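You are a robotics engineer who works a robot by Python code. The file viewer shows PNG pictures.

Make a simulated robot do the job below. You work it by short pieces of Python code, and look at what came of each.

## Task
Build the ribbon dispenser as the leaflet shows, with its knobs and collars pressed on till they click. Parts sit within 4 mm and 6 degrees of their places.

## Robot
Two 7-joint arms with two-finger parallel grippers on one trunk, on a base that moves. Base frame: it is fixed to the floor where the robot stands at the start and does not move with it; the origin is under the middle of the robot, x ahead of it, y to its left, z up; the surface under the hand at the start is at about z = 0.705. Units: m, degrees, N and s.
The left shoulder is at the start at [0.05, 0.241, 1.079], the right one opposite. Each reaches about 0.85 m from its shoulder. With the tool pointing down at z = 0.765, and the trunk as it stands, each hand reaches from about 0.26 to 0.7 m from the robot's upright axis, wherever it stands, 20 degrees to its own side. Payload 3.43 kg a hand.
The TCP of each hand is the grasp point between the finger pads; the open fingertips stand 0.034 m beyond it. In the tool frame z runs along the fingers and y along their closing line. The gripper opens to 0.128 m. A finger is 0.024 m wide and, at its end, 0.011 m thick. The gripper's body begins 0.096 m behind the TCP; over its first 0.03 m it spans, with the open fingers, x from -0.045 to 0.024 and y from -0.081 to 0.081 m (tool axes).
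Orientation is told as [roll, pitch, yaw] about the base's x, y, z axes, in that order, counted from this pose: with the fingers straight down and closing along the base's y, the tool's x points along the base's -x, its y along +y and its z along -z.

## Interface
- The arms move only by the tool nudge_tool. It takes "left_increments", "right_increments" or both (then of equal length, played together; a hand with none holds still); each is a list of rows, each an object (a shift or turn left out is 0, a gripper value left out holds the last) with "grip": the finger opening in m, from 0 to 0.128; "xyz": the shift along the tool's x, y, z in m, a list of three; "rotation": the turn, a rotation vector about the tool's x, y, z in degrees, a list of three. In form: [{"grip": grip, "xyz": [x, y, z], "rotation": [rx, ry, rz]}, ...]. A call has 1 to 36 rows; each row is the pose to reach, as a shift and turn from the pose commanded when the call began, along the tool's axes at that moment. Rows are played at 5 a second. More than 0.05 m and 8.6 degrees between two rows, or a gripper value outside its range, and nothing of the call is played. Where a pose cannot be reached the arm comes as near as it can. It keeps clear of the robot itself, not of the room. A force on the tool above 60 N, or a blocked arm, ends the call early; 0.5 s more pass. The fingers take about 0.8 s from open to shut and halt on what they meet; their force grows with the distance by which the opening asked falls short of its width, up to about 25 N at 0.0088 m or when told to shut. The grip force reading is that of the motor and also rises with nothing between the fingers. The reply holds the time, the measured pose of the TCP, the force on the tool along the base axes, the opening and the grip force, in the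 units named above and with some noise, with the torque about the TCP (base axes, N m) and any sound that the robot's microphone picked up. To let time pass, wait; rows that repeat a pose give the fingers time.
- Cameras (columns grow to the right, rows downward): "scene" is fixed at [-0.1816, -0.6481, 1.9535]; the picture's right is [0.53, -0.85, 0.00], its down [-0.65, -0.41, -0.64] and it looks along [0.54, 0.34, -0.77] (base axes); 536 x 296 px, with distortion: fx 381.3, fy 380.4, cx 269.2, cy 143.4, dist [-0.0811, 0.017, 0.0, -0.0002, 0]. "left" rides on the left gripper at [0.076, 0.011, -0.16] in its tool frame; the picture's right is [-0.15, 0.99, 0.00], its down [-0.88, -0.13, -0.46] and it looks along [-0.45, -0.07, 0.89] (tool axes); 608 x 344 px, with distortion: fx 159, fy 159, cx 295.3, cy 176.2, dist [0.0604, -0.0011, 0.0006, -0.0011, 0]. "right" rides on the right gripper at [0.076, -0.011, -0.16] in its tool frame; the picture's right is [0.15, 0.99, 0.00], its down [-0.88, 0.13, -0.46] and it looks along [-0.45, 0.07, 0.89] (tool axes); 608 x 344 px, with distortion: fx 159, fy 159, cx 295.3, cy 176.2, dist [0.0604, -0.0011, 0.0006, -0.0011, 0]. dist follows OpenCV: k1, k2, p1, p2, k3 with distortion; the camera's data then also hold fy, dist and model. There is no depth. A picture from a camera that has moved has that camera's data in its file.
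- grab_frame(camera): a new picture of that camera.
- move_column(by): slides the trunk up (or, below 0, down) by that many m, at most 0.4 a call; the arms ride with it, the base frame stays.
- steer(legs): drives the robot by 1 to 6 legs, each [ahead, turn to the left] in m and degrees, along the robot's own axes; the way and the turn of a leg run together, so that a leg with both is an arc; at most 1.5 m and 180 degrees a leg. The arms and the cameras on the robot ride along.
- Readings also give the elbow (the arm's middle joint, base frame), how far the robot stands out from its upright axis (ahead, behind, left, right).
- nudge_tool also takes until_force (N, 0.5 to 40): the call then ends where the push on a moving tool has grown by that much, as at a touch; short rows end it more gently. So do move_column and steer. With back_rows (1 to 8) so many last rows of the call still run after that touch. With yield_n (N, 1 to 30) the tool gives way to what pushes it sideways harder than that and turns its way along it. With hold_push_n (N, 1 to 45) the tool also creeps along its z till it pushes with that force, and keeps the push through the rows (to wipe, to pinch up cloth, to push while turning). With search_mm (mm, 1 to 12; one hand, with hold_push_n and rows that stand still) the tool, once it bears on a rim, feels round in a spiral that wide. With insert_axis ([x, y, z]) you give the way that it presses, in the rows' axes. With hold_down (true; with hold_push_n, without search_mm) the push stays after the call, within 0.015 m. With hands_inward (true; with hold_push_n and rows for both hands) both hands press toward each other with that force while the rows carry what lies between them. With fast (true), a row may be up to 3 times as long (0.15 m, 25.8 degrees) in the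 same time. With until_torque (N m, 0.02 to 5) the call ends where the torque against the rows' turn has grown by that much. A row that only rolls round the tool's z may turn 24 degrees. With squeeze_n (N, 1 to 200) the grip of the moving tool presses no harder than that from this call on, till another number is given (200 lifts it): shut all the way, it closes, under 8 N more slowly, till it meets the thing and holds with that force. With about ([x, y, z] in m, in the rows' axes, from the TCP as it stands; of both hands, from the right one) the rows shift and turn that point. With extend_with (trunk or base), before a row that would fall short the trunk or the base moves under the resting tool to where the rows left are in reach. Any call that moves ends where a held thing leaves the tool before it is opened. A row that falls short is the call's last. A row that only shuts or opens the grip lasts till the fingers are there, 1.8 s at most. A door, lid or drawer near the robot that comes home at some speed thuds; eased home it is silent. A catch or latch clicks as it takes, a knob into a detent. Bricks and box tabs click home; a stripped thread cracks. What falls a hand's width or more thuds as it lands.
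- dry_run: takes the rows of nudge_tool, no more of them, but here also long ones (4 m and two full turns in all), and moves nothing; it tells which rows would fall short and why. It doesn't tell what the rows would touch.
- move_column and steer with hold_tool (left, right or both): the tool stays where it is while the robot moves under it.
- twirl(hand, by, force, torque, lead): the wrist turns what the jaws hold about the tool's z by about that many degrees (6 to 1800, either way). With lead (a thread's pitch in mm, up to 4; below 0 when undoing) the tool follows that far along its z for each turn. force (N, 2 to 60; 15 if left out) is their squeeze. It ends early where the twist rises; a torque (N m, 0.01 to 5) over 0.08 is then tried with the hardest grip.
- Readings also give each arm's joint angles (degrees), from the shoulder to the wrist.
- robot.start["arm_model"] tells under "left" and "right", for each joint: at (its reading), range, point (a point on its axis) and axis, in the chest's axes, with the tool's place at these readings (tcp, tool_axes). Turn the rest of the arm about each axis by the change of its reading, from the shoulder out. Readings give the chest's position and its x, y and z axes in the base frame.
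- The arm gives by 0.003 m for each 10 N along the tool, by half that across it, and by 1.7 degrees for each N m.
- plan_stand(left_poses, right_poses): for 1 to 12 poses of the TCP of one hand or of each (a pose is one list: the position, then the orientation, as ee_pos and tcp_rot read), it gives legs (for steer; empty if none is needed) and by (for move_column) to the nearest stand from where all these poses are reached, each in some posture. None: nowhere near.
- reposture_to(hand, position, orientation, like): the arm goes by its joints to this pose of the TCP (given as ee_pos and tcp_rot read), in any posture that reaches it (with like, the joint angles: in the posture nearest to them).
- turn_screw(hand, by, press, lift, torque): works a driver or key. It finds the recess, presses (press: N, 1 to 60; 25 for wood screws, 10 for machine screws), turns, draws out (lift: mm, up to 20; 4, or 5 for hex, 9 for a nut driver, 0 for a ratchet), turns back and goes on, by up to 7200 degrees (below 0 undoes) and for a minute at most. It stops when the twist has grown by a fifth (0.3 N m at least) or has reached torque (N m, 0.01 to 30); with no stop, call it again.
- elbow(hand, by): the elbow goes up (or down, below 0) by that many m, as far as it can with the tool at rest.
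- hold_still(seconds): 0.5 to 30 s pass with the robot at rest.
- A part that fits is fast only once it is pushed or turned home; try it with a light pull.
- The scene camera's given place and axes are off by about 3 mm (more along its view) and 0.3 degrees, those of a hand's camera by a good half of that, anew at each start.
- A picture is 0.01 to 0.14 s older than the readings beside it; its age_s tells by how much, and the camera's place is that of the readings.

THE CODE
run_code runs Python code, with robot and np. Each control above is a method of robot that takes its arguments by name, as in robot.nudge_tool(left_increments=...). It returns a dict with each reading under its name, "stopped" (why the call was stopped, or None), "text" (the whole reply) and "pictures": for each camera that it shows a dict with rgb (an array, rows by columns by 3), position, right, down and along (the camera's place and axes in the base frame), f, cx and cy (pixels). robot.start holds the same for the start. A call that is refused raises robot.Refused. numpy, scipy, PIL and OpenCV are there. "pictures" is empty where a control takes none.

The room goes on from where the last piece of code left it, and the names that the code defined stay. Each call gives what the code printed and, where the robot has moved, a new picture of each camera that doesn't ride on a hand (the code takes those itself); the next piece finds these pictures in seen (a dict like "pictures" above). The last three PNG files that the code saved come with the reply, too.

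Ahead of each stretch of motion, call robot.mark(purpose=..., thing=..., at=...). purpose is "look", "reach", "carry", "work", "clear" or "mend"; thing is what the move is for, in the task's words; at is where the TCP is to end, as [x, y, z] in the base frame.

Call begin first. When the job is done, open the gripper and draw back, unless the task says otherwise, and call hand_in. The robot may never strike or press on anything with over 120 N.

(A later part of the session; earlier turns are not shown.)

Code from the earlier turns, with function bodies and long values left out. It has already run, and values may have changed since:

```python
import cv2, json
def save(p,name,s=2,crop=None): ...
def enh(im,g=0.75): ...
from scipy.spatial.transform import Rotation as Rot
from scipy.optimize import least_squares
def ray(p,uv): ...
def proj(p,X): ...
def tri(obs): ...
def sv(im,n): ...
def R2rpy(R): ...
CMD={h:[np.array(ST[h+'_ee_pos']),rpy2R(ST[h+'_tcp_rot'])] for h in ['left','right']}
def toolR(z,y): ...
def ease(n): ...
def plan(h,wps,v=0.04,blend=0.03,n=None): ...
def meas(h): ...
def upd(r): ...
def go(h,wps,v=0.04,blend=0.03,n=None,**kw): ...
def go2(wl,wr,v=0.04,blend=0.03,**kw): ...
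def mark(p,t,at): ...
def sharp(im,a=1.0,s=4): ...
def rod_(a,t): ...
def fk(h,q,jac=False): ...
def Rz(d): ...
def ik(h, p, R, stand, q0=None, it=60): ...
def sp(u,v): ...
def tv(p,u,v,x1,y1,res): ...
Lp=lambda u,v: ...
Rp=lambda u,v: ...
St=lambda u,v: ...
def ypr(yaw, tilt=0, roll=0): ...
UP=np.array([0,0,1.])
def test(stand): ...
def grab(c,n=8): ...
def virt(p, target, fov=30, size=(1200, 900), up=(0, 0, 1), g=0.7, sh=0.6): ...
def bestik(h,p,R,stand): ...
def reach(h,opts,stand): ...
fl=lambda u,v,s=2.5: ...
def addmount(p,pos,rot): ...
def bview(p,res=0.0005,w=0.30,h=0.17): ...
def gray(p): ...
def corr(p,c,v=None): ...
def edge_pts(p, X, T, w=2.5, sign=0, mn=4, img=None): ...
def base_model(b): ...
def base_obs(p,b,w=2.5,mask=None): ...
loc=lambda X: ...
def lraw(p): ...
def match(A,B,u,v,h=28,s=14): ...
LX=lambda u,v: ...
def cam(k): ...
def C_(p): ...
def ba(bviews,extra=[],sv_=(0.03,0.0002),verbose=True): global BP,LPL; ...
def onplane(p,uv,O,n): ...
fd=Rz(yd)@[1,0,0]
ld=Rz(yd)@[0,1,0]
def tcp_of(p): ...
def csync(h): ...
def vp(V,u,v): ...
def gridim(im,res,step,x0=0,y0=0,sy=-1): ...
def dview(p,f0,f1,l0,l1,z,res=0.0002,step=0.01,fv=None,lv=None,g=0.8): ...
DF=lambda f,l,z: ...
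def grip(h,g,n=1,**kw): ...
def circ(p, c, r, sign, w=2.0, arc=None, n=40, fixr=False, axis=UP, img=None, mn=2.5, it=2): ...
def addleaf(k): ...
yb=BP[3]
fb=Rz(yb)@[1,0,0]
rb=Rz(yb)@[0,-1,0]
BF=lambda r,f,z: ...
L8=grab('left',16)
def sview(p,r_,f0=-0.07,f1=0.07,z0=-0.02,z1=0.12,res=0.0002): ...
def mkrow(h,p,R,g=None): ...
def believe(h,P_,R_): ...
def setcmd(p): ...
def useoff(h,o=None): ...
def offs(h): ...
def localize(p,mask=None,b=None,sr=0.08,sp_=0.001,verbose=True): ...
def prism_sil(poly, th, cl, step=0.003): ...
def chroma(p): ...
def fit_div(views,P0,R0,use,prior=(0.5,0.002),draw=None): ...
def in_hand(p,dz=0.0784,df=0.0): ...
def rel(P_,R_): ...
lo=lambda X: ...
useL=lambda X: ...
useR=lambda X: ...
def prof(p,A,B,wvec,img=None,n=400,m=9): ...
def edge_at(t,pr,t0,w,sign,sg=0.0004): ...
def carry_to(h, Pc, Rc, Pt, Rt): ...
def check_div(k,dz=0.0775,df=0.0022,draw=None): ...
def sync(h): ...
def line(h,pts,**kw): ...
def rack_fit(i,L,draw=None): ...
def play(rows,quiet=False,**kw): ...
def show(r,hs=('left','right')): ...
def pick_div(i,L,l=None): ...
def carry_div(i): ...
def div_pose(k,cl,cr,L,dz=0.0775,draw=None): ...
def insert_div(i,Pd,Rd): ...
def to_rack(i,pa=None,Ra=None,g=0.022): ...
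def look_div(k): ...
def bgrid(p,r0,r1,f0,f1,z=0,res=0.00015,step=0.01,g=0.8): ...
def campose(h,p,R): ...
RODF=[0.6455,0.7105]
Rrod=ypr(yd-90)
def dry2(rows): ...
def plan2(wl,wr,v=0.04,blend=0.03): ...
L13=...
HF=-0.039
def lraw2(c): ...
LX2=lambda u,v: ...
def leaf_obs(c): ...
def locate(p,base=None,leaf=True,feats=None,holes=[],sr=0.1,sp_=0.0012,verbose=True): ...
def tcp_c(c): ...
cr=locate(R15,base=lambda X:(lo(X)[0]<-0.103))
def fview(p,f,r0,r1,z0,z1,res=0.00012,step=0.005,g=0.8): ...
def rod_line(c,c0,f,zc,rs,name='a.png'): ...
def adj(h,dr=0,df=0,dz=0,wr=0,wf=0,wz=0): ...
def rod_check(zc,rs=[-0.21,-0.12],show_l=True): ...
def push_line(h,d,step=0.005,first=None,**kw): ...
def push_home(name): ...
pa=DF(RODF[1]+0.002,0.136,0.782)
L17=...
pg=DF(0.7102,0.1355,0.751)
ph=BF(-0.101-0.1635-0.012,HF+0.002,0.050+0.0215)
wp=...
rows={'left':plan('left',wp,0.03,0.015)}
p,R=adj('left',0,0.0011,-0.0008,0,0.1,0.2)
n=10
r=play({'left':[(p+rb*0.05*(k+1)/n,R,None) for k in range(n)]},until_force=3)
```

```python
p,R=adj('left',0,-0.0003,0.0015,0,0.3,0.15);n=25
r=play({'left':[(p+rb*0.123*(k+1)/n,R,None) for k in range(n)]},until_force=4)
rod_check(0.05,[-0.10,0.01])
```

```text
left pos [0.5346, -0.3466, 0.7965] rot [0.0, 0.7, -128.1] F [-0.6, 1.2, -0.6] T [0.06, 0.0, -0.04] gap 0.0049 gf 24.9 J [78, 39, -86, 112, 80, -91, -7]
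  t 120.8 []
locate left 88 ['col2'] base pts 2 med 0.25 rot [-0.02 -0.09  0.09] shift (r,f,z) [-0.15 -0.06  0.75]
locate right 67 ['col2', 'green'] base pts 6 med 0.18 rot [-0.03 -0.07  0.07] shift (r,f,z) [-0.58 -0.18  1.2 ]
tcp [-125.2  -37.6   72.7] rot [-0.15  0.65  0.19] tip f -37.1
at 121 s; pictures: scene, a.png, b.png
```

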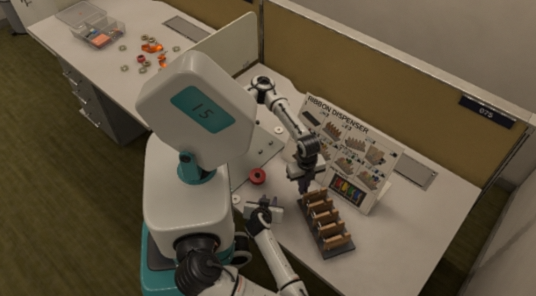

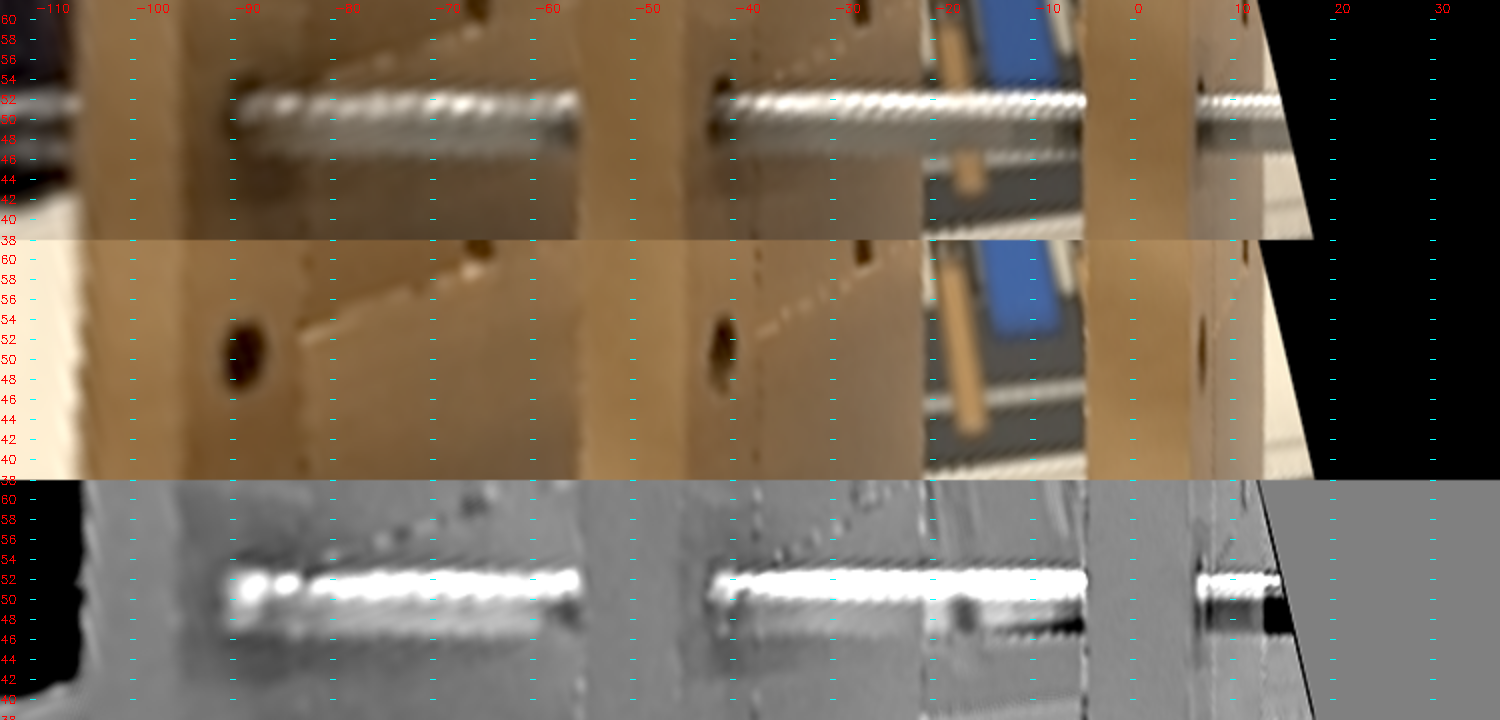

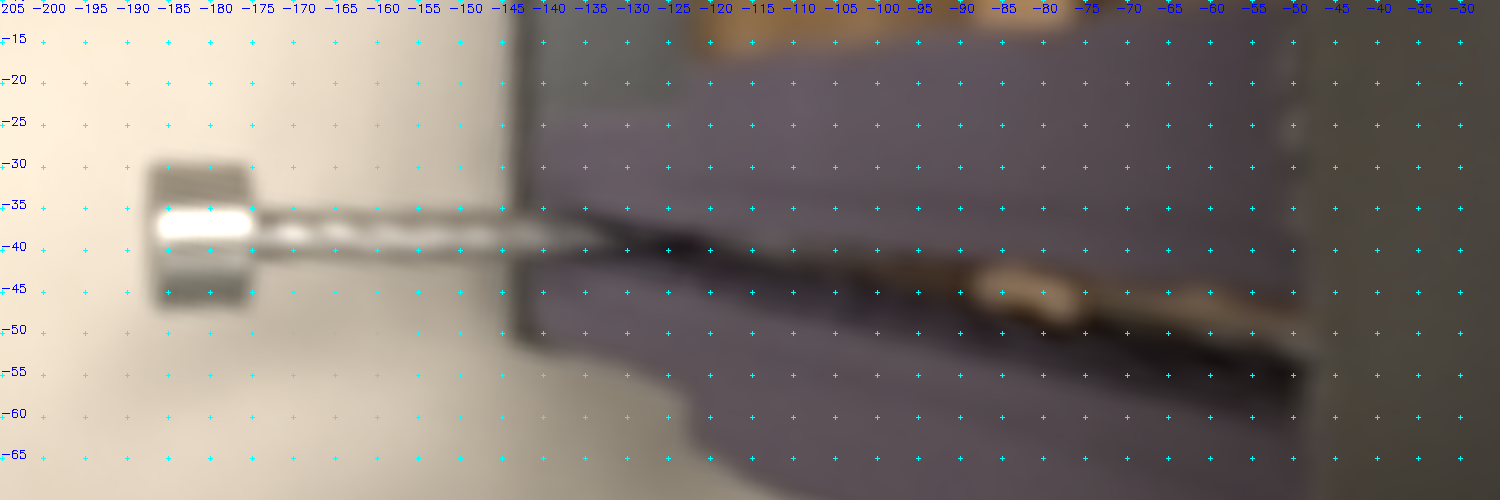

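```python
p,R=CMD['left']
mark('reach','rod 2 head',p-rb*0.082)
r=grip('left',0.03)
r=go('left',[(p-rb*0.082,Rot.from_rotvec(-fb*0.5,degrees=True).as_matrix()@R)],v=0.03,quiet=True)
r=grip('left',0.003)
mark('work','rod 2',p)
r=push_line('left',rb*0.082,until_force=3.5)
rod_check(0.05,[-0.10,0.01])
sv(fview(cr,-0.05,-0.14,0.03,-0.005,0.08),'b.png')
S16=grab('scene',16);save(enh(S16['fl'][170:270,280:380]),'a.png',9)
```

```text
left pos [0.5347, -0.3466, 0.7966] rot [0.0, 0.7, -128.1] F [-0.1, 0.4, 0.8] T [-0.02, -0.01, 0.03] gap 0.0303 gf 0.0 J [78, 39, -86, 112, 80, -91, -7]
  t 121.3 []
left pos [0.5857, -0.2812, 0.7955] rot [-0.1, 0.1, -128.2] F [-0.5, 0.9, -0.7] T [0.03, 0.02, 0.05] gap 0.002 gf 0.1 J [76, 55, -85, 119, 80, -89, -16]
  t 123.2 []
left pos [0.5358, -0.3459, 0.7962] rot [-0.1, 0.2, -128.2] F [-0.5, -0.1, -0.2] T [0.03, 0.01, 0.02] gap 0.002 gf 0.0 J [77, 39, -85, 112, 79, -90, -7]
  t 127.0 []
locate left 88 ['col2'] base pts 2 med 0.26 rot [ 0.01 -0.08  0.01] shift (r,f,z) [0.62 1.38 0.98]
locate right 79 ['col2', 'green'] base pts 6 med 0.16 rot [-0.04 -0.03  0.07] shift (r,f,z) [-0.25 -0.03  1.12]
tcp [-124.8  -37.2   72.7] rot [-0.23  0.07  0.11] tip f -36.9
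at 127 s; pictures: scene, b.png, a.png
```

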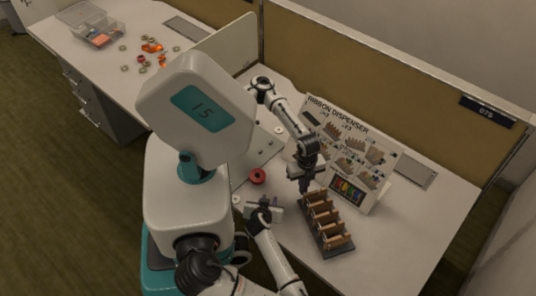

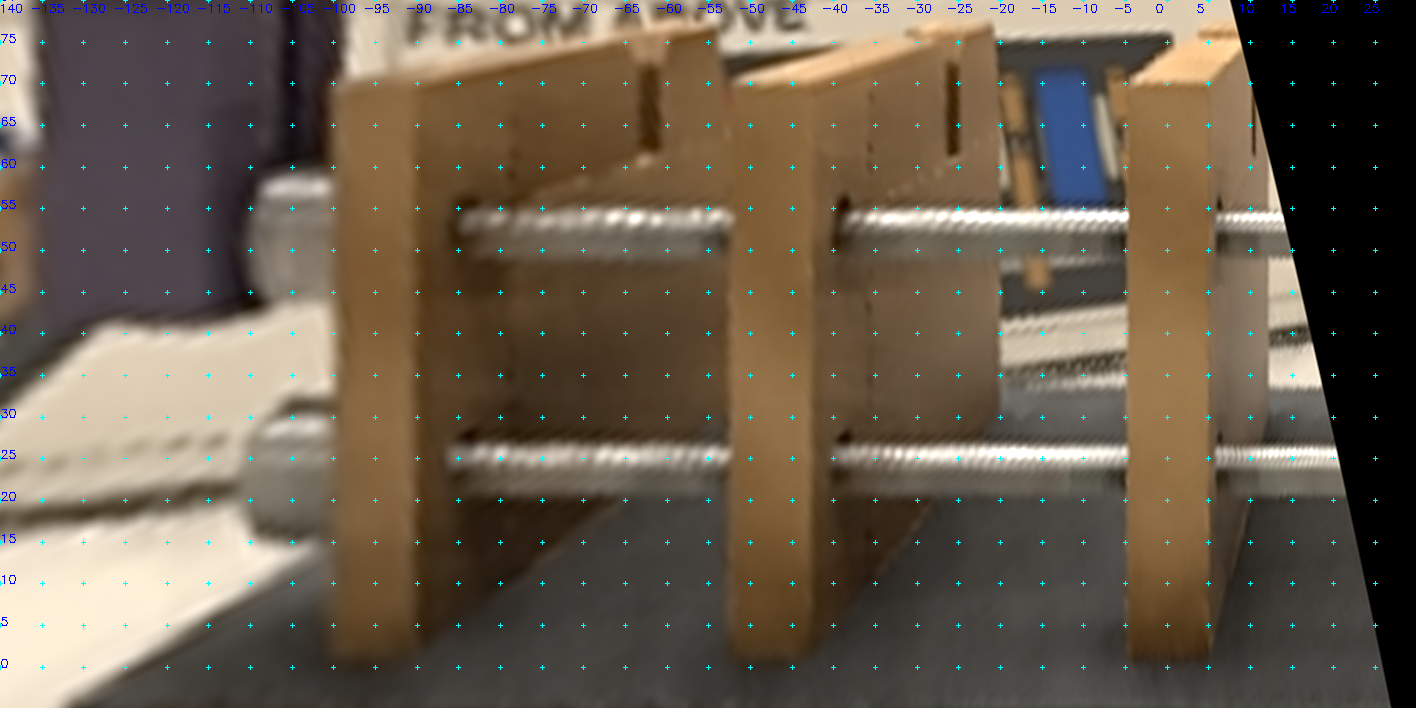

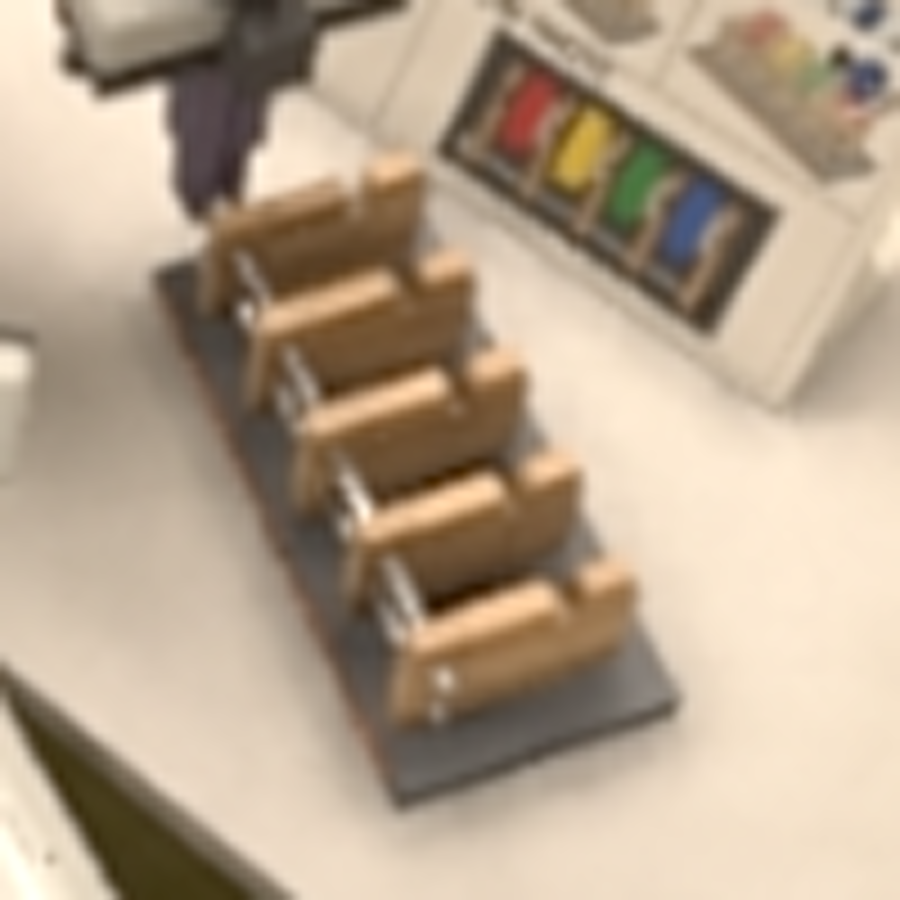

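```python
def place_R(phi,psi):
    z=-rb*np.sin(np.radians(phi))+np.cos(np.radians(phi))*(-UP*np.cos(np.radians(psi))-fb*np.sin(np.radians(psi)))
    y=fb*np.cos(np.radians(psi))-UP*np.sin(np.radians(psi)); return toolR(z,y)
print(np.allclose(place_R(45,0),ypr(yb-90,-45)))
def at(c,R,d=0.026): return (np.array(c)-R[:,2]*d,R)
S_=np.array([0.578,0.115,0.737])
GL={'back':[at(BF(-0.125,-0.039,0.02),ypr(yb-90,t)) for t in (0,15,30)],
 'sp4':[at([0.89,0.215,0.73],ypr(0,t)) for t in (0,15,30)],'sp3':[at([0.827,0.29,0.73],ypr(30,t)) for t in (0,15,30)],'sp2':[at([0.633,0.305,0.73],ypr(30,0))],'sp1':[at([0.505,0.108,0.73],ypr(-10))],
 'stand':[at(S_,ypr(-10))],'standup':[at(S_+[0,0,0.08],ypr(-10))],'red':[at([0.527,-0.149,0.72],ypr(-30))],'yel':[at([0.518,0.274,0.72],ypr(-10))],'blue':[at([0.504,0.187,0.72],ypr(-10))],'green':[at([0.458,0.011,0.72],ypr(-20))],
 'c1':[at([0.598,0.008,0.72],ypr(-10))],'c2':[at([0.40,-0.13,0.715],ypr(-40))],'c3':[at([0.816,0.074,0.715],ypr(-10,t)) for t in (0,10)],'c4':[at([0.792,-0.086,0.715],ypr(-20,t)) for t in (0,10)]}
GRt={'k1':[at([0.6,-0.247,0.715],ypr(y,45)) for y in (0,20)],'k2':[at([0.778,0.02,0.715],ypr(y,45)) for y in (15,30,45)],'kon':[at(BF(0.12,-0.039,0.02),place_R(45,0))],
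 'assy':[at(S_,ypr(y,55)) for y in (45,65,80)],'assyup':[at(S_+[0,0,0.06],ypr(y,55)) for y in (45,65,80)],'bay1':[at(BF(-0.072,0.013,0.054),place_R(35,25))],'bay4':[at(BF(0.072,0.013,0.054),place_R(35,25))],'bay4up':[at(BF(0.072,0.013,0.13),place_R(35,25))]}
def scan(stand):
    s=str(stand)+' '
    for h,G in (('left',GL),('right',GRt)):
        for n,os_ in G.items():
            o=''.join('1' if bestik(h,p,R,stand)[1]<1e-3 else '0' for p,R in os_)
            if '0' in o: s+=' %s:%s'%(n,o)
        s+=' |'
    print(s)
for st in ([0.161,-0.136,-10,1.077],[0.161,-0.136,-2,1.077],[0.19,-0.136,-5,1.077],[0.18,-0.08,-12,1.077],[0.19,-0.08,-18,1.077],[0.18,-0.1,-10,1.077],[0.19,-0.05,-15,1.077],[0.18,-0.08,-12,1.02]): scan(st)
# the robot's hip block, from two left-hand pictures
print('hip',*tri([(C_(L13),fl(1222,228)),(C_(L17),fl(1309,205))]))
```

```text
True
[0.161, -0.136, -10, 1.077]  sp4:011 sp3:011 | k1:10 k2:011 assy:011 assyup:110 |
[0.161, -0.136, -2, 1.077]  back:011 sp4:001 sp3:011 | k1:10 |
[0.19, -0.136, -5, 1.077]  sp4:011 | k1:10 assy:011 |
[0.18, -0.08, -12, 1.077]  back:011 sp4:011 | k1:10 assy:011 |
[0.19, -0.08, -18, 1.077]  sp1:0 blue:0 green:0 | assy:011 |
[0.18, -0.1, -10, 1.077]  sp4:011 | k1:10 assy:011 |
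[0.19, -0.05, -15, 1.077]  back:011 sp1:0 blue:0 | k1:01 assy:011 |
[0.18, -0.08, -12, 1.02]  back:011 sp4:011 sp1:0 blue:0 green:0 | |
hip [ 0.2559 -0.0697  0.7133] [array([-0.1,  1.5]), array([ 0.2, -1.6])]
at 127 s; pictures: none, as the robot has not moved
```

```python
useoff('left');p,R=CMD['left'];sync('right');pr_,Rr_=CMD['right']
wl=[(p-rb*0.025+UP*0.005,R),(p-rb*0.06+UP*0.07,ypr(yb-90,8))]
wr=[(pr_+UP*0.05+rb*0.03,ypr(yb+50,45))]
rows=plan2(wl,wr,0.03,0.015)
if dry2(rows):
    mark('clear','rod 2',wl[-1][0]);r=play(rows)
    mark('reach','knob 1',[0.50,-0.07,0.82])
    r=robot.steer(legs=[[0,42],[0.022,0]]);upd(r);print(r['text'])
    for h in CMD: sync(h)
    L18=grab('left',12);R18=grab('right',12)
    save(enh(L18['fl'][::-1,::-1]),'l.png',2.5);save(enh(R18['fl'][::-1,::-1]),'r.png',2.5)
```

```text
every row is in reach
left pos [0.5726, -0.2976, 0.8672] rot [0.1, -8.0, -128.2] F [0.2, 0.3, -0.5] T [0.0, -0.03, -0.03] gap 0.002 gf 0.1 J [80, 57, -76, 120, 90, -90, -17]
right pos [0.4115, -0.2865, 0.8208] rot [0.0, -45.1, 11.6] F [-0.8, -0.2, -0.4] T [-0.03, 0.01, 0.03] gap 0.0305 gf 0.0 J [59, 20, -93, 138, -157, 75, -124]
  t 128.4 []
time: 131.3
left_ee_pos: [0.5982, 0.0155, 0.8669]
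left_tcp_rot: [0.0, -7.8, -86.4]
left_force: [1.0, -0.1, 0.3]
left_wrist_torque: [0.04, 0.01, 0.0]
left_finger_gap: 0.002
left_grasp_force: 0.0
left_joint angles: [80.1, 56.6, -76.3, 120.1, 90.2, -89.9, -16.7]
left_elbow: [0.4752, 0.3189, 1.0623]
right_ee_pos: [0.4688, -0.0825, 0.8206]
right_tcp_rot: [0.0, -45.0, 53.4]
right_force: [0.6, 0.7, 0.0]
right_wrist_torque: [-0.01, 0.01, 0.03]
right_finger_gap: 0.0305
right_grasp_force: 0.0
right_joint angles: [59.4, 20.5, -93.3, 137.7, -156.7, 74.9, -124.1]
right_elbow: [0.4437, -0.5062, 0.9384]
trunk travel left (down, up): [-0.261, 0.14]
robot x, y, heading: [0.1824, -0.1396, -6.8]
stands out: [0.461, 0.28, 0.554, 0.393]
chest position: [0.1815, -0.1391, 1.0892]
chest axes: [[0.9928, -0.1196, -0.0002], [0.1196, 0.9928, 0.0], [0.0002, 0.0, 1.0]]
at 131 s; pictures: scene, l.png, r.png
```

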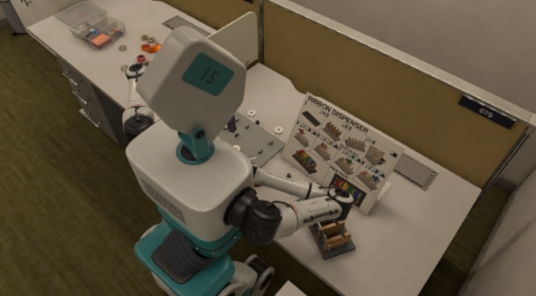

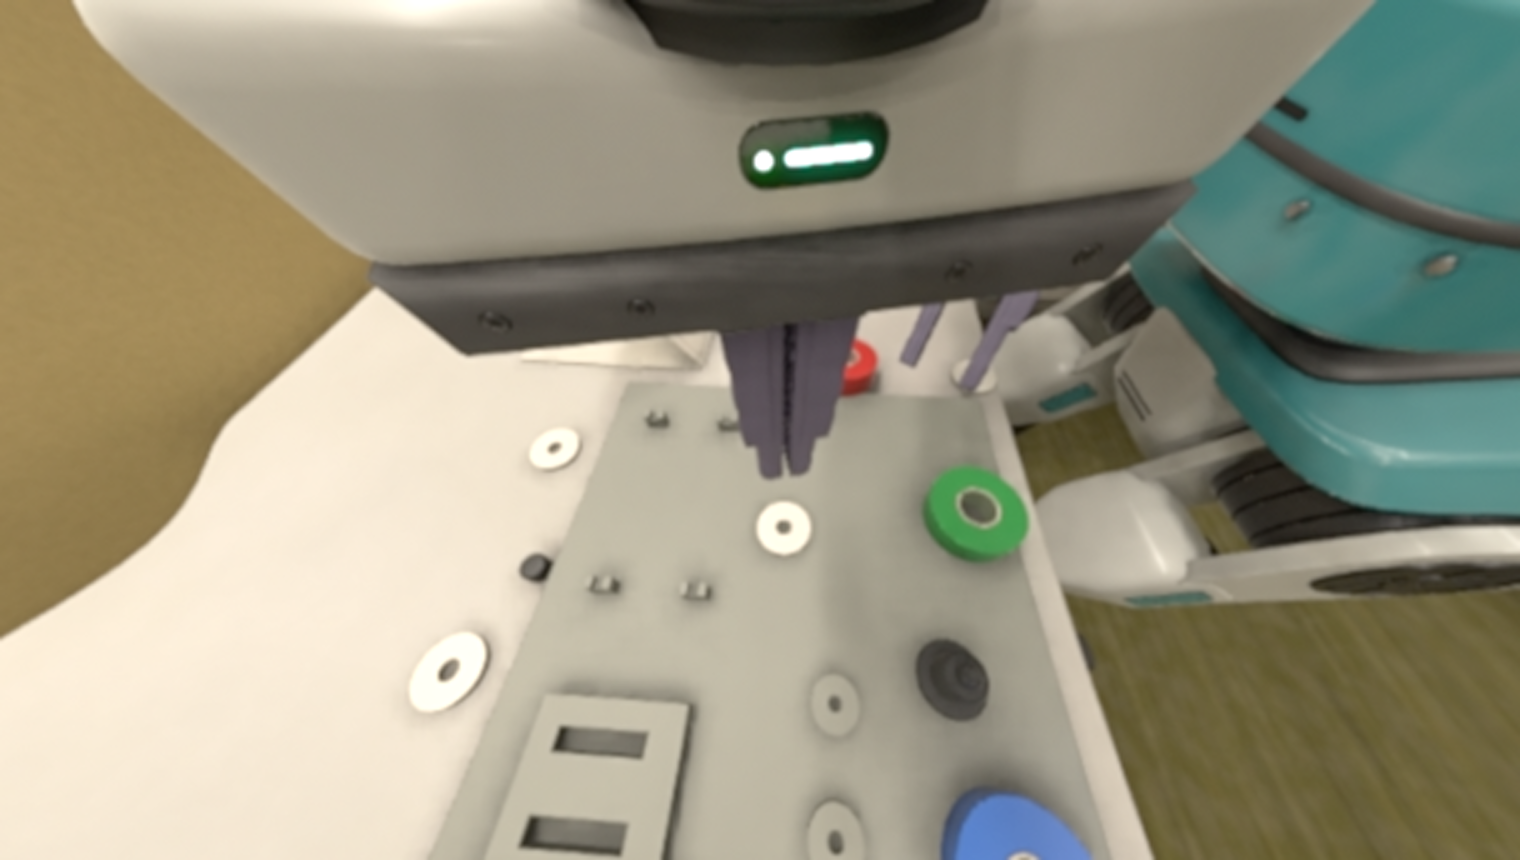

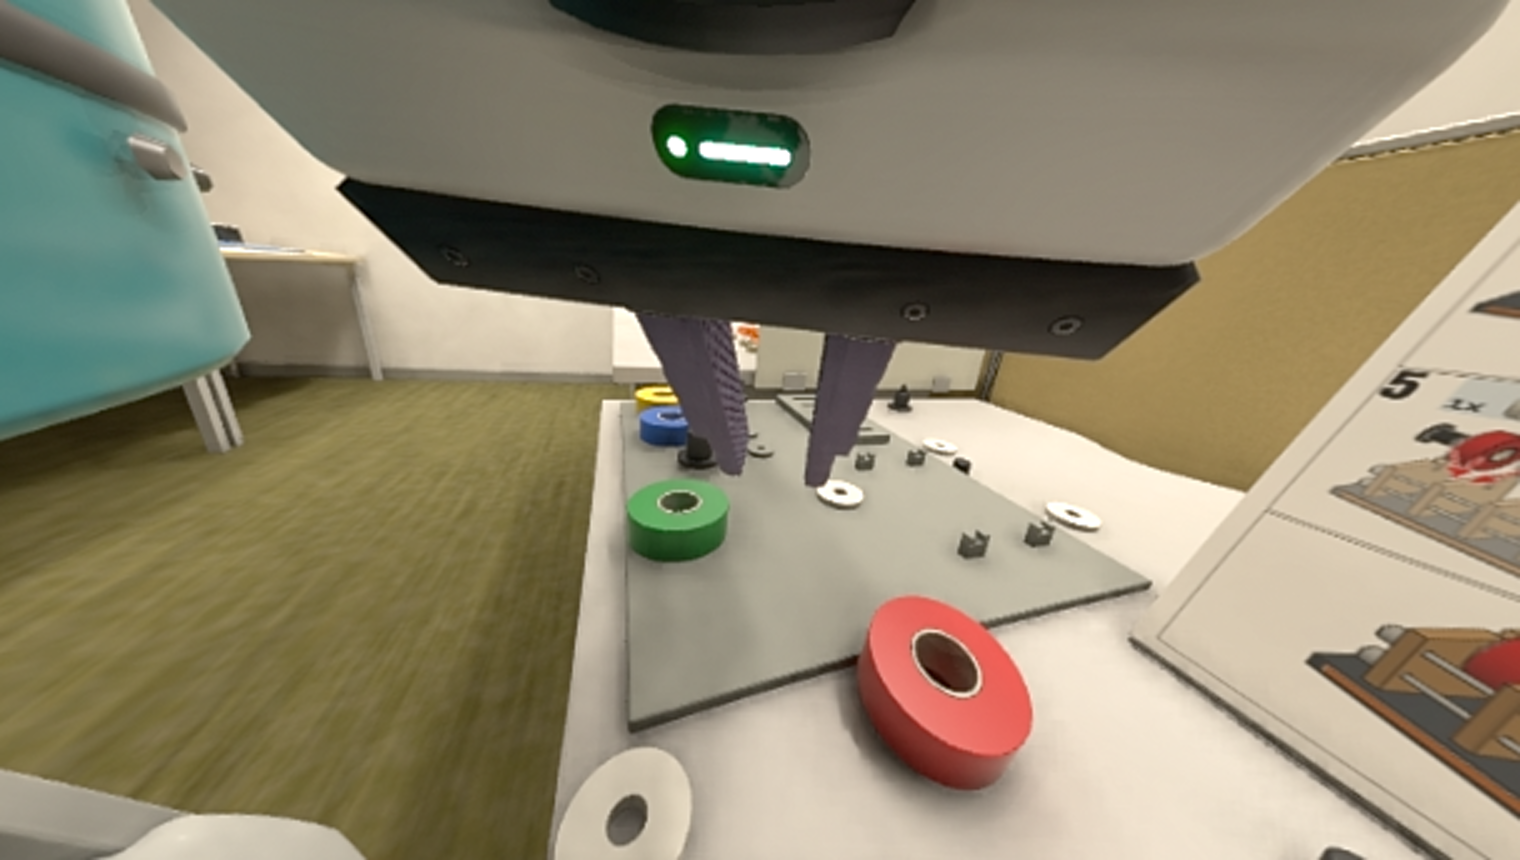

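```python
from scipy.spatial import ConvexHull
def basis(ax):
    ax=np.array(ax,float);ax/=np.linalg.norm(ax);e1=np.cross(ax,[0.3,0.9,0.2]);e1/=np.linalg.norm(e1);return e1,np.cross(ax,e1),ax
def cyl_samples(p,c,r,h,ax,n=48,ch=0.0):
    # silhouette samples of a cylinder (c: centre of the lower face): list of (angle, t in 0..1), outward pixel normal
    e1,e2,ax=basis(ax);a=np.linspace(0,2*np.pi,n,endpoint=False);N=np.outer(np.cos(a),e1)+np.outer(np.sin(a),e2)
    out=[];d=p['position']-c
    side=(N@(d-ax*(d@ax)))>r
    for t,s in ((0,-1),(1,1)):
        cap=s*((d-ax*h*t)@ax)>0
        for i in range(n):
            if cap!=side[i]: out.append((N[i],t,np.cross(ax,N[i]),N[i]+s*ax))
    dr=d-ax*(d@ax);D=np.linalg.norm(dr)
    if D>r*1.05:
        for s in (-1,1):
            b=np.arccos(r/D);u=dr/D;Nn=u*np.cos(b)+s*np.cross(ax,u)*np.sin(b)
            for t in np.linspace(0.15,0.85,5): out.append((Nn,t,ax,Nn))
    return [np.array(x) for x in zip(*out)]
def fit_cyl(views,c,r,h,ax=UP,free=(1,1,1,1,1),sign=1,img=None,use=None,w0=2.5,draw=None,mn=4,bias=0.0):
    c=np.array(c,float);ax=np.array(ax,float);x=np.r_[c,r,h];x0=x.copy();fr=np.where(free)[0]
    pts=lambda x,N,t: x[:3]+N*x[3]+np.outer(t*x[4],ax)
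    for w in (w0,min(w0,2),1.5):
        obs=[]
        for p in views:
            N,t,T,O=cyl_samples(p,x[:3],x[3],x[4],ax)
            if use is not None: k=use(N,t);N,t,T,O=N[k],t[k],T[k],O[k]
            X=pts(x,N,t);uv=proj(p,X);tt=proj(p,X+T*1e-4)-uv;nn=np.c_[-tt[:,1],tt[:,0]];sg=np.nan_to_num(np.sign((nn*(proj(p,X+O*1e-4)-uv)).sum(1)),nan=1)
            e,nn,ok,st=edge_pts(p,X,T,w,sg*sign,mn,None if img is None else img(p));obs.append((p,N[ok],t[ok],e[ok],nn[ok]*sg[ok,None]))
        def f(y):
            z=x.copy();z[fr]=y;return np.r_[np.concatenate([(((proj(p,pts(z,N,t)).reshape(-1,2)-e)*nn).sum(1)+bias)/0.3 for p,N,t,e,nn in obs]),(y-x0[fr])/0.01]
        s=least_squares(f,x[fr],loss='soft_l1',x_scale=0.001);x[fr]=s.x
    if draw:
        ims=[]
        for p,N,t,e,nn in obs:
            m=x[:3]+ax*x[4]/2;im,V=virt(p,m,2*np.degrees(max(x[3],x[4])*2/np.linalg.norm(m-p['position'])),(450,450),up=-np.array(p['down'])*-1);im=im.copy()
            if len(e):
                for q in proj(V,p['position']+ray(p,e)).reshape(-1,2): cv2.circle(im,tuple(int(round(a)) for a in q),2,(0,255,0),-1)
                for q in proj(V,pts(x,N,t)).reshape(-1,2): cv2.circle(im,tuple(int(round(a)) for a in q),1,(255,0,0),-1)
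            ims.append(im)
        sv(np.hstack(ims),draw)
    return x,[len(o[1]) for o in obs],round(0.3*np.median(abs(s.fun)),2)
c8=locate(L8,base=lambda X:lo(X)[0]>-0.06,feats=['col4']);c18=locate(R18);c17=locate(L17,leaf=False);c13=locate(L13,leaf=False)
print(fit_cyl([cam('R2'),cam('R4'),cam('R3'),c8],[0.6,-0.247,0.7077],0.009,0.012,draw='a.png'))
print(fit_cyl([cam('R2'),c17,c13,c18],[0.778,0.02,0.7077],0.009,0.012,draw='b.png'))
```

```text
locate left 76 ['col4'] base pts 108 med 0.19 rot [ 0.06  0.11 -0.06] shift (r,f,z) [-0.16 -0.3   0.3 ]
locate right 22 ['col1', 'st1', 'col2', 'col3', 'col4', 'green', 'blue', 'yellow'] base pts 0 med 0.61 rot [-0.06  0.07  0.16] shift (r,f,z) [-0.45 -0.19  0.9 ]
locate left 6 ['col1', 'st1', 'st2', 'col3', 'col4', 'green'] base pts 0 med 0.34 rot [-0.   -0.02  0.07] shift (r,f,z) [-0.21 -0.27  0.39]
locate left 5 ['st1', 'st2', 'col3', 'col4', 'green'] base pts 0 med 0.33 rot [-0.03  0.02  0.03] shift (r,f,z) [ 1.96 -0.3   0.83]
(array([ 0.6007, -0.2486,  0.7063,  0.0087,  0.0134]), [58, 58, 58, 58], np.float64(0.1))
(array([0.7792, 0.0175, 0.7097, 0.0088, 0.0099]), [58, 58, 58, 58], np.float64(0.2))
at 131 s; pictures: a.png, b.png
```

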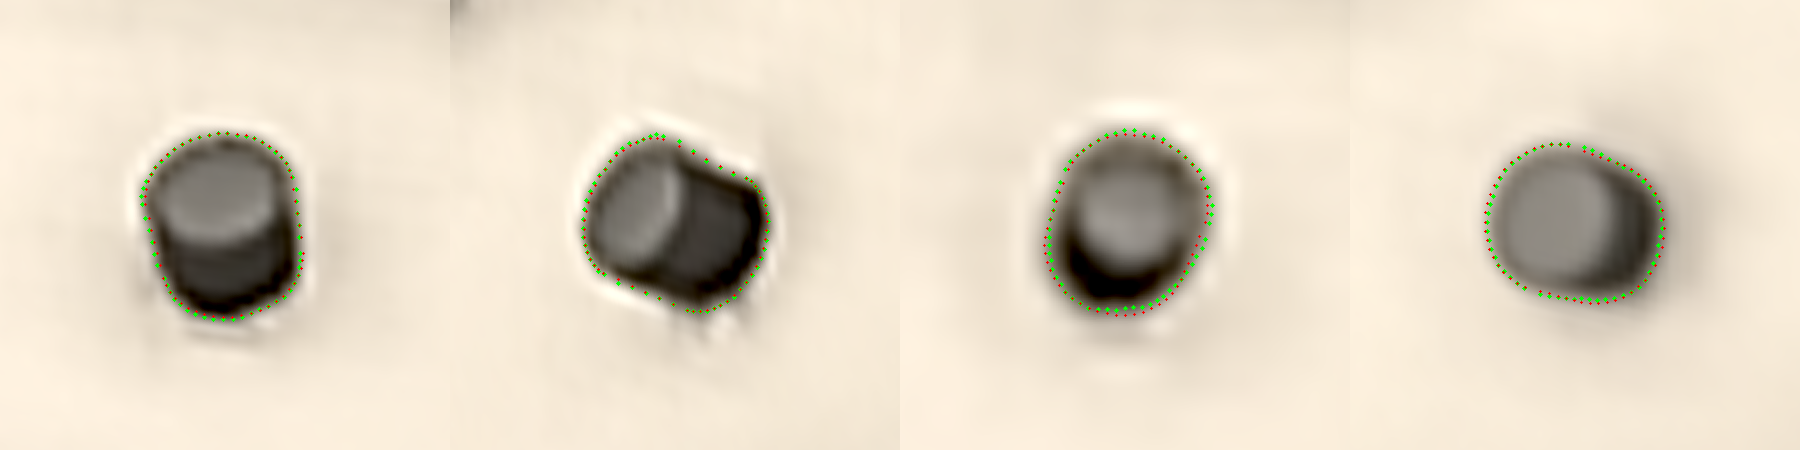

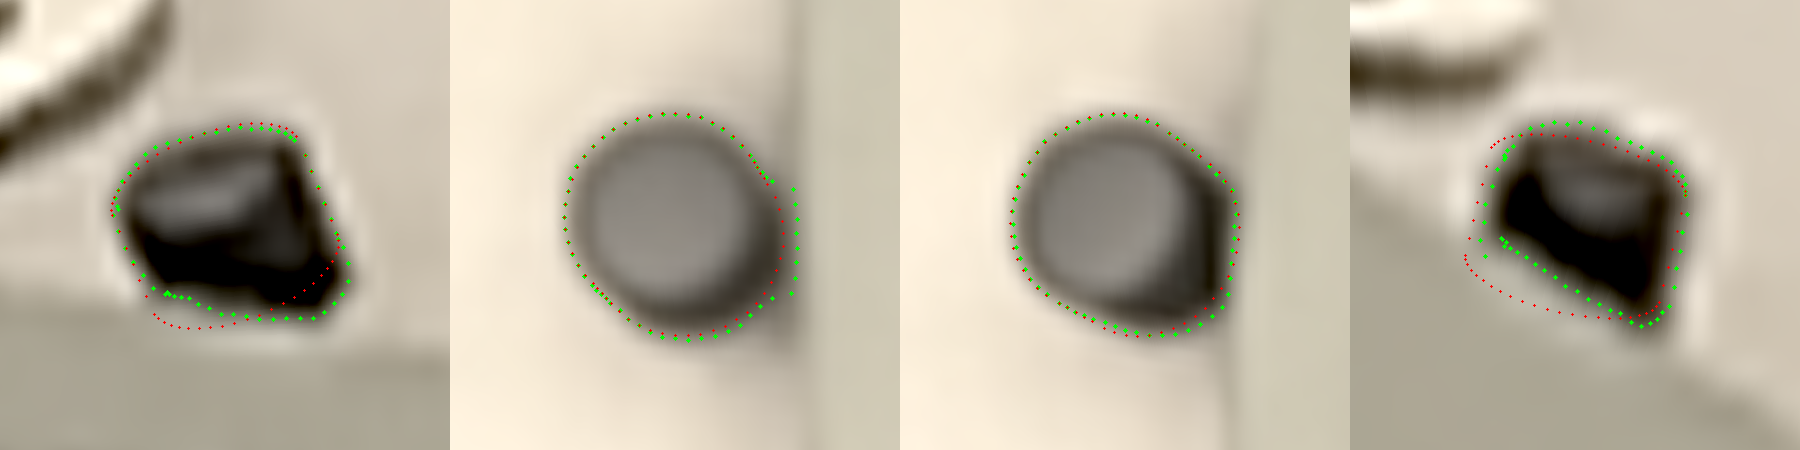

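```python
ZD=0.7068
K1=np.array([0.6007,-0.2486,ZD]);K2=np.array([0.7792,0.0175,ZD])
def knob_tcp(K,yaw,back=0.003,up=0.0015):
    R=ypr(yaw,45);a=Rz(yaw)@[1,0,0];return K-a*back+UP*up-R[:,2]*0.034-R[:,0]*0.012,R
pg,Rk=knob_tcp(K1,0);pa=pg-Rk[:,2]*0.02+UP*0.012
rows={'right':plan('right',[([0.535,-0.20,0.80],ypr(18,45)),(pa,Rk,0.032)],0.035)}
if dry2(rows):
    mark('reach','knob 1',pg);r=play(rows);print(r['right_elbow'])
    R19=grab('right',16);c19=locate(R19,base=lambda X:(lo(X)[0]<-0.103))
    a,b=tcp_c(c19);print(a-pa,R2rpy(b))
    print(fit_cyl([c19],K1,0.0087,0.0134,free=(1,1,0,1,0),draw='a.png'))
    save(enh(R19['fl'][::-1,::-1]),'r.png',2.5)
```

```text
every row is in reach
right pos [0.5682, -0.248, 0.7661] rot [0.3, -44.9, -0.1] F [0.7, -0.1, -0.6] T [0.02, -0.01, -0.03] gap 0.0314 gf 0.1 J [76, 26, -114, 132, -163, 91, -70]
  t 133.9 []
[0.4638, -0.5326, 1.0092]
locate right 82 ['col1', 'col4'] base pts 12 med 0.21 rot [-0.1  -0.03  0.07] shift (r,f,z) [-0.69  0.71 -0.12]
[ 0.0008 -0.0007 -0.0008] [  0.4122 -44.902   -0.2106]
(array([ 0.5998, -0.2487,  0.7068,  0.0088,  0.0134]), [58], np.float64(0.09))
at 134 s; pictures: scene, a.png, r.png
```

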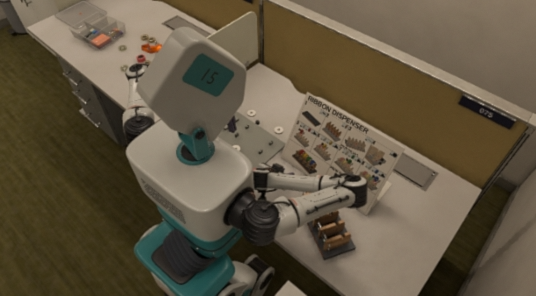

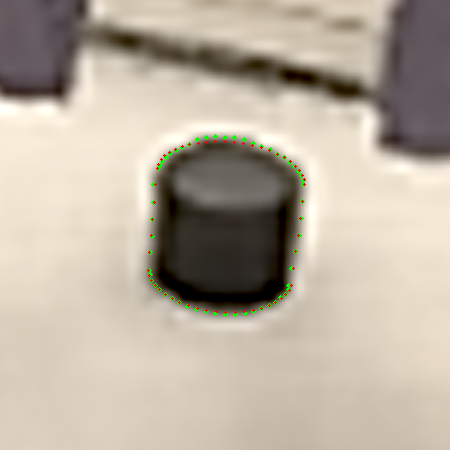

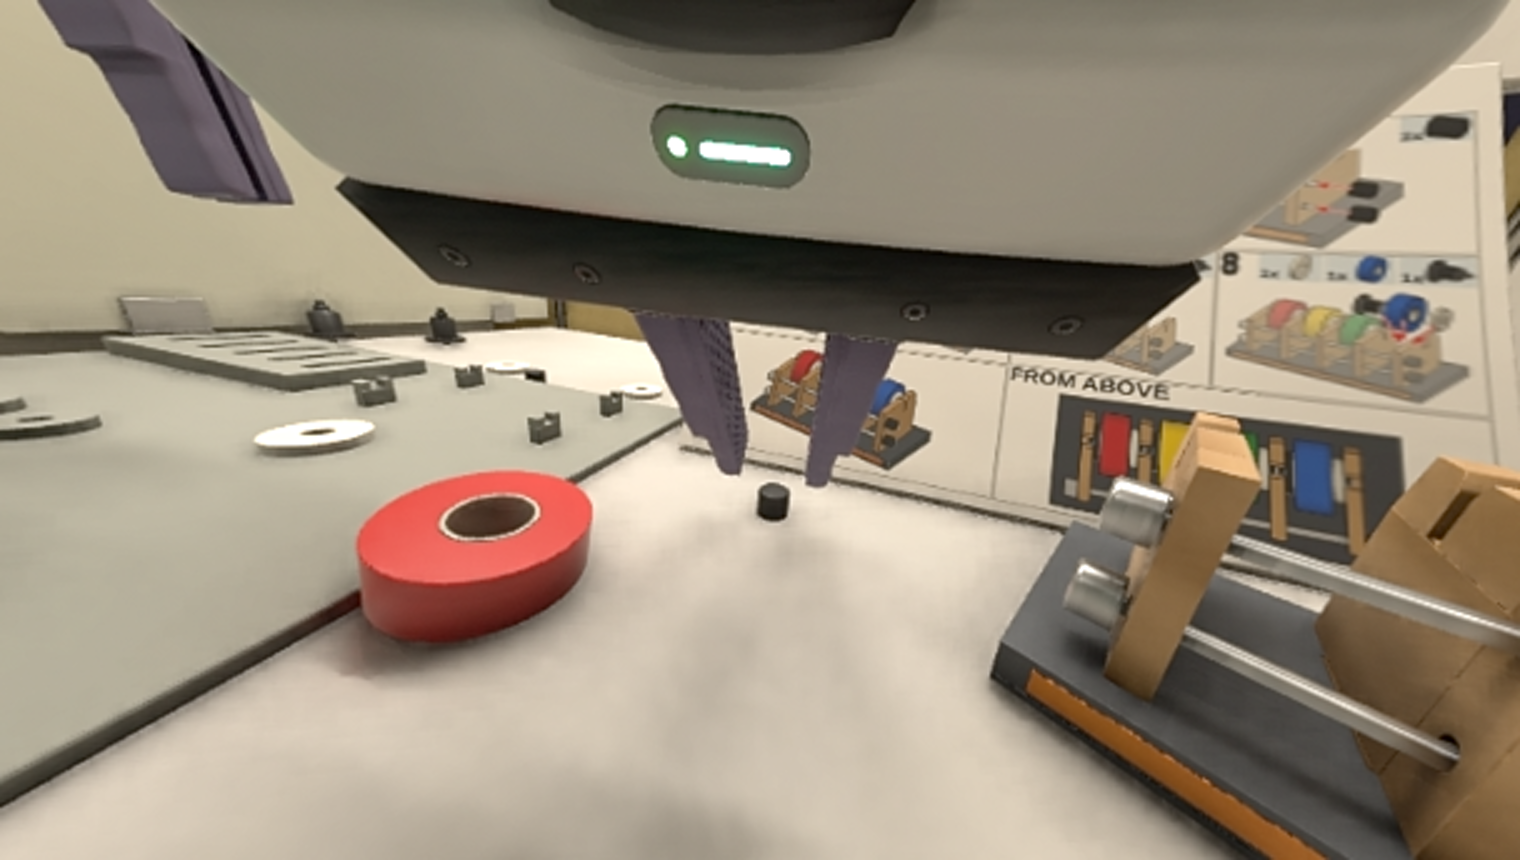

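```python
believe('right',*tcp_c(c19))
pg,Rk=knob_tcp(np.array([0.6003,-0.2487,ZD]),0)
r=go('right',[(pg+UP*0.006-Rk[:,2]*0.003,Rk),(pg,Rk)],v=0.01,blend=0.004,until_force=5)
R20=grab('right',16);c20=locate(R20,base=lambda X:(lo(X)[0]<-0.103));a,b=tcp_c(c20);print(a-pg,R2rpy(b))
xk,n,m=fit_cyl([c20],K1,0.0087,0.0134,free=(1,1,0,1,0));print(xk,n,m)
print('knob mouth in tool',b.T@(np.array([0.6003,-0.2487,ZD])-a),b.T@(xk[:3]-a),'axis',b.T@UP)
KIN=(b.T@(np.array([0.6003,-0.2487,ZD])-a),b.T@UP)
r=grip('right',0.0)
R21=grab('right',16)
save(np.hstack([enh(R20['fl'][::-1,::-1][150:230,270:350],0.5),enh(R21['fl'][::-1,::-1][150:230,270:350],0.5)]),'r.png',10)
```

```text
right pos [0.5819, -0.2477, 0.7402] rot [-0.3, -45.4, 0.3] F [0.7, 0.5, -0.3] T [0.0, 0.02, -0.01] gap 0.0314 gf 0.1 J [79, 22, -121, 126, -164, 86, -64]
  t 135.6 []
locate right 52 ['col1'] base pts 11 med 0.35 rot [-0.08  0.1  -0.03] shift (r,f,z) [ 1.54 -0.61  1.55]
[0.0001 0.0002 0.0008] [ -0.1565 -45.2854   0.2168]
[ 0.6005 -0.2488  0.7068  0.0088  0.0134] [58] 0.1
knob mouth in tool [ 0.0118 -0.0001  0.0376] [ 0.0116 -0.0002  0.0377] axis [-0.7106 -0.0019 -0.7036]
right pos [0.582, -0.2477, 0.7399] rot [-0.3, -45.4, 0.3] F [1.0, 0.4, -0.1] T [0.03, 0.02, 0.01] gap 0.0167 gf 25.5 J [79, 22, -121, 126, -164, 86, -64]
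  t 136.4 []
at 136 s; pictures: scene, r.png
```

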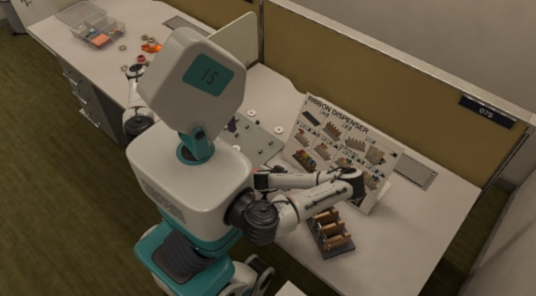

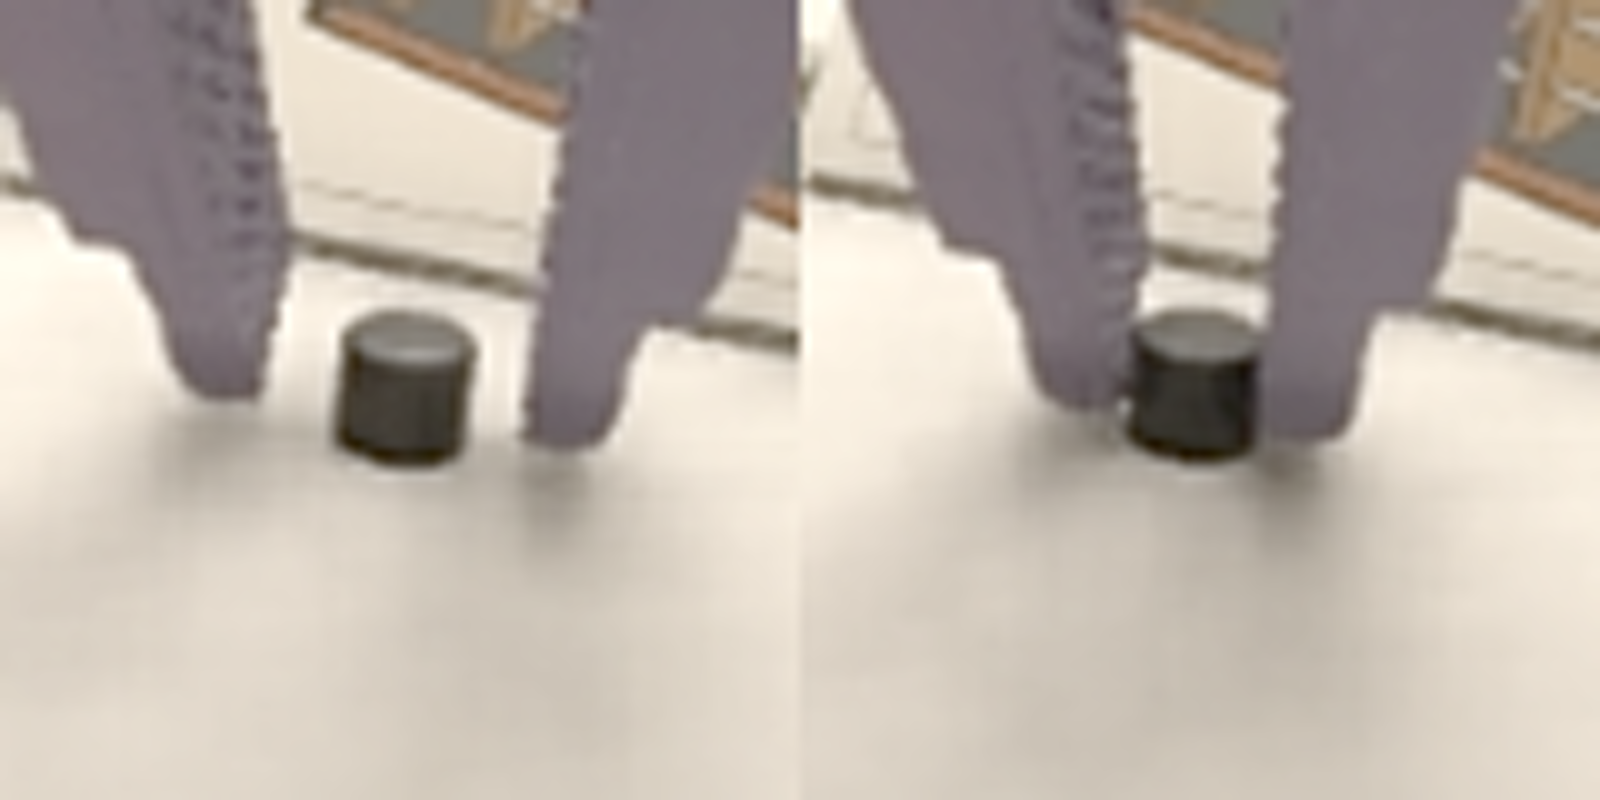

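```python
def knob_pose(mouth):
    # tool pose that puts the knob's mouth there, its top toward the right
    R=place_R(45,0);a=R@KIN[1];w=np.cross(a,rb);R=Rot.from_rotvec(w).as_matrix()@R
    return mouth-R@KIN[0],R
RBK=ypr(yb-90,15)
def back_pose(z,gap): return BF(-0.1325-gap,-0.038,z+0.026),RBK
useoff('right');p,R=CMD['right']
pk,Rk=knob_pose(BF(0.124,HF,0.0195));pb,_=back_pose(0.02,0.008)
wr=[(p+UP*0.05,R),([0.53,-0.33,0.865],ypr(-25,18)),([0.43,-0.50,0.87],ypr(-85,-20)),(pk+UP*0.05+rb*0.015,Rk),(pk,Rk)]
wl=[([0.60,-0.02,0.867],ypr(-90,9)),([0.59,-0.2,0.85],ypr(-115,13)),(pb-rb*0.02+UP*0.02,RBK),(pb,RBK)]
rows=plan2(wl,wr,0.038,0.02);print(len(rows['left']))
if dry2(rows):
    mark('carry','knob 1',pk);r=play(rows);print(r['left_elbow'],r['right_elbow'])
    R22=grab('right',20);L22=grab('left',12);S22=grab('scene',16)
    save(enh(R22['fl'][::-1,::-1]),'r.png',2.5);save(enh(L22['fl'][::-1,::-1]),'l.png',2.5)
```

```text
28
every row is in reach
left pos [0.5425, -0.3337, 0.7694] rot [0.0, -14.8, -128.5] F [0.4, -0.6, 0.1] T [0.02, 0.0, 0.01] gap 0.002 gf 0.1 J [73, -5, -87, 76, 82, -79, -42]
right pos [0.3543, -0.5688, 0.76] rot [-0.3, 44.7, -128.2] F [0.3, 0.4, 0.3] T [-0.02, 0.02, -0.02] gap 0.0167 gf 24.8 J [94, 127, -124, 116, -55, 54, -94]
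  t 142.5 []
[0.5481, 0.0113, 1.0031] [-0.0024, -0.6205, 1.0716]
at 142 s; pictures: scene, r.png, l.png
```

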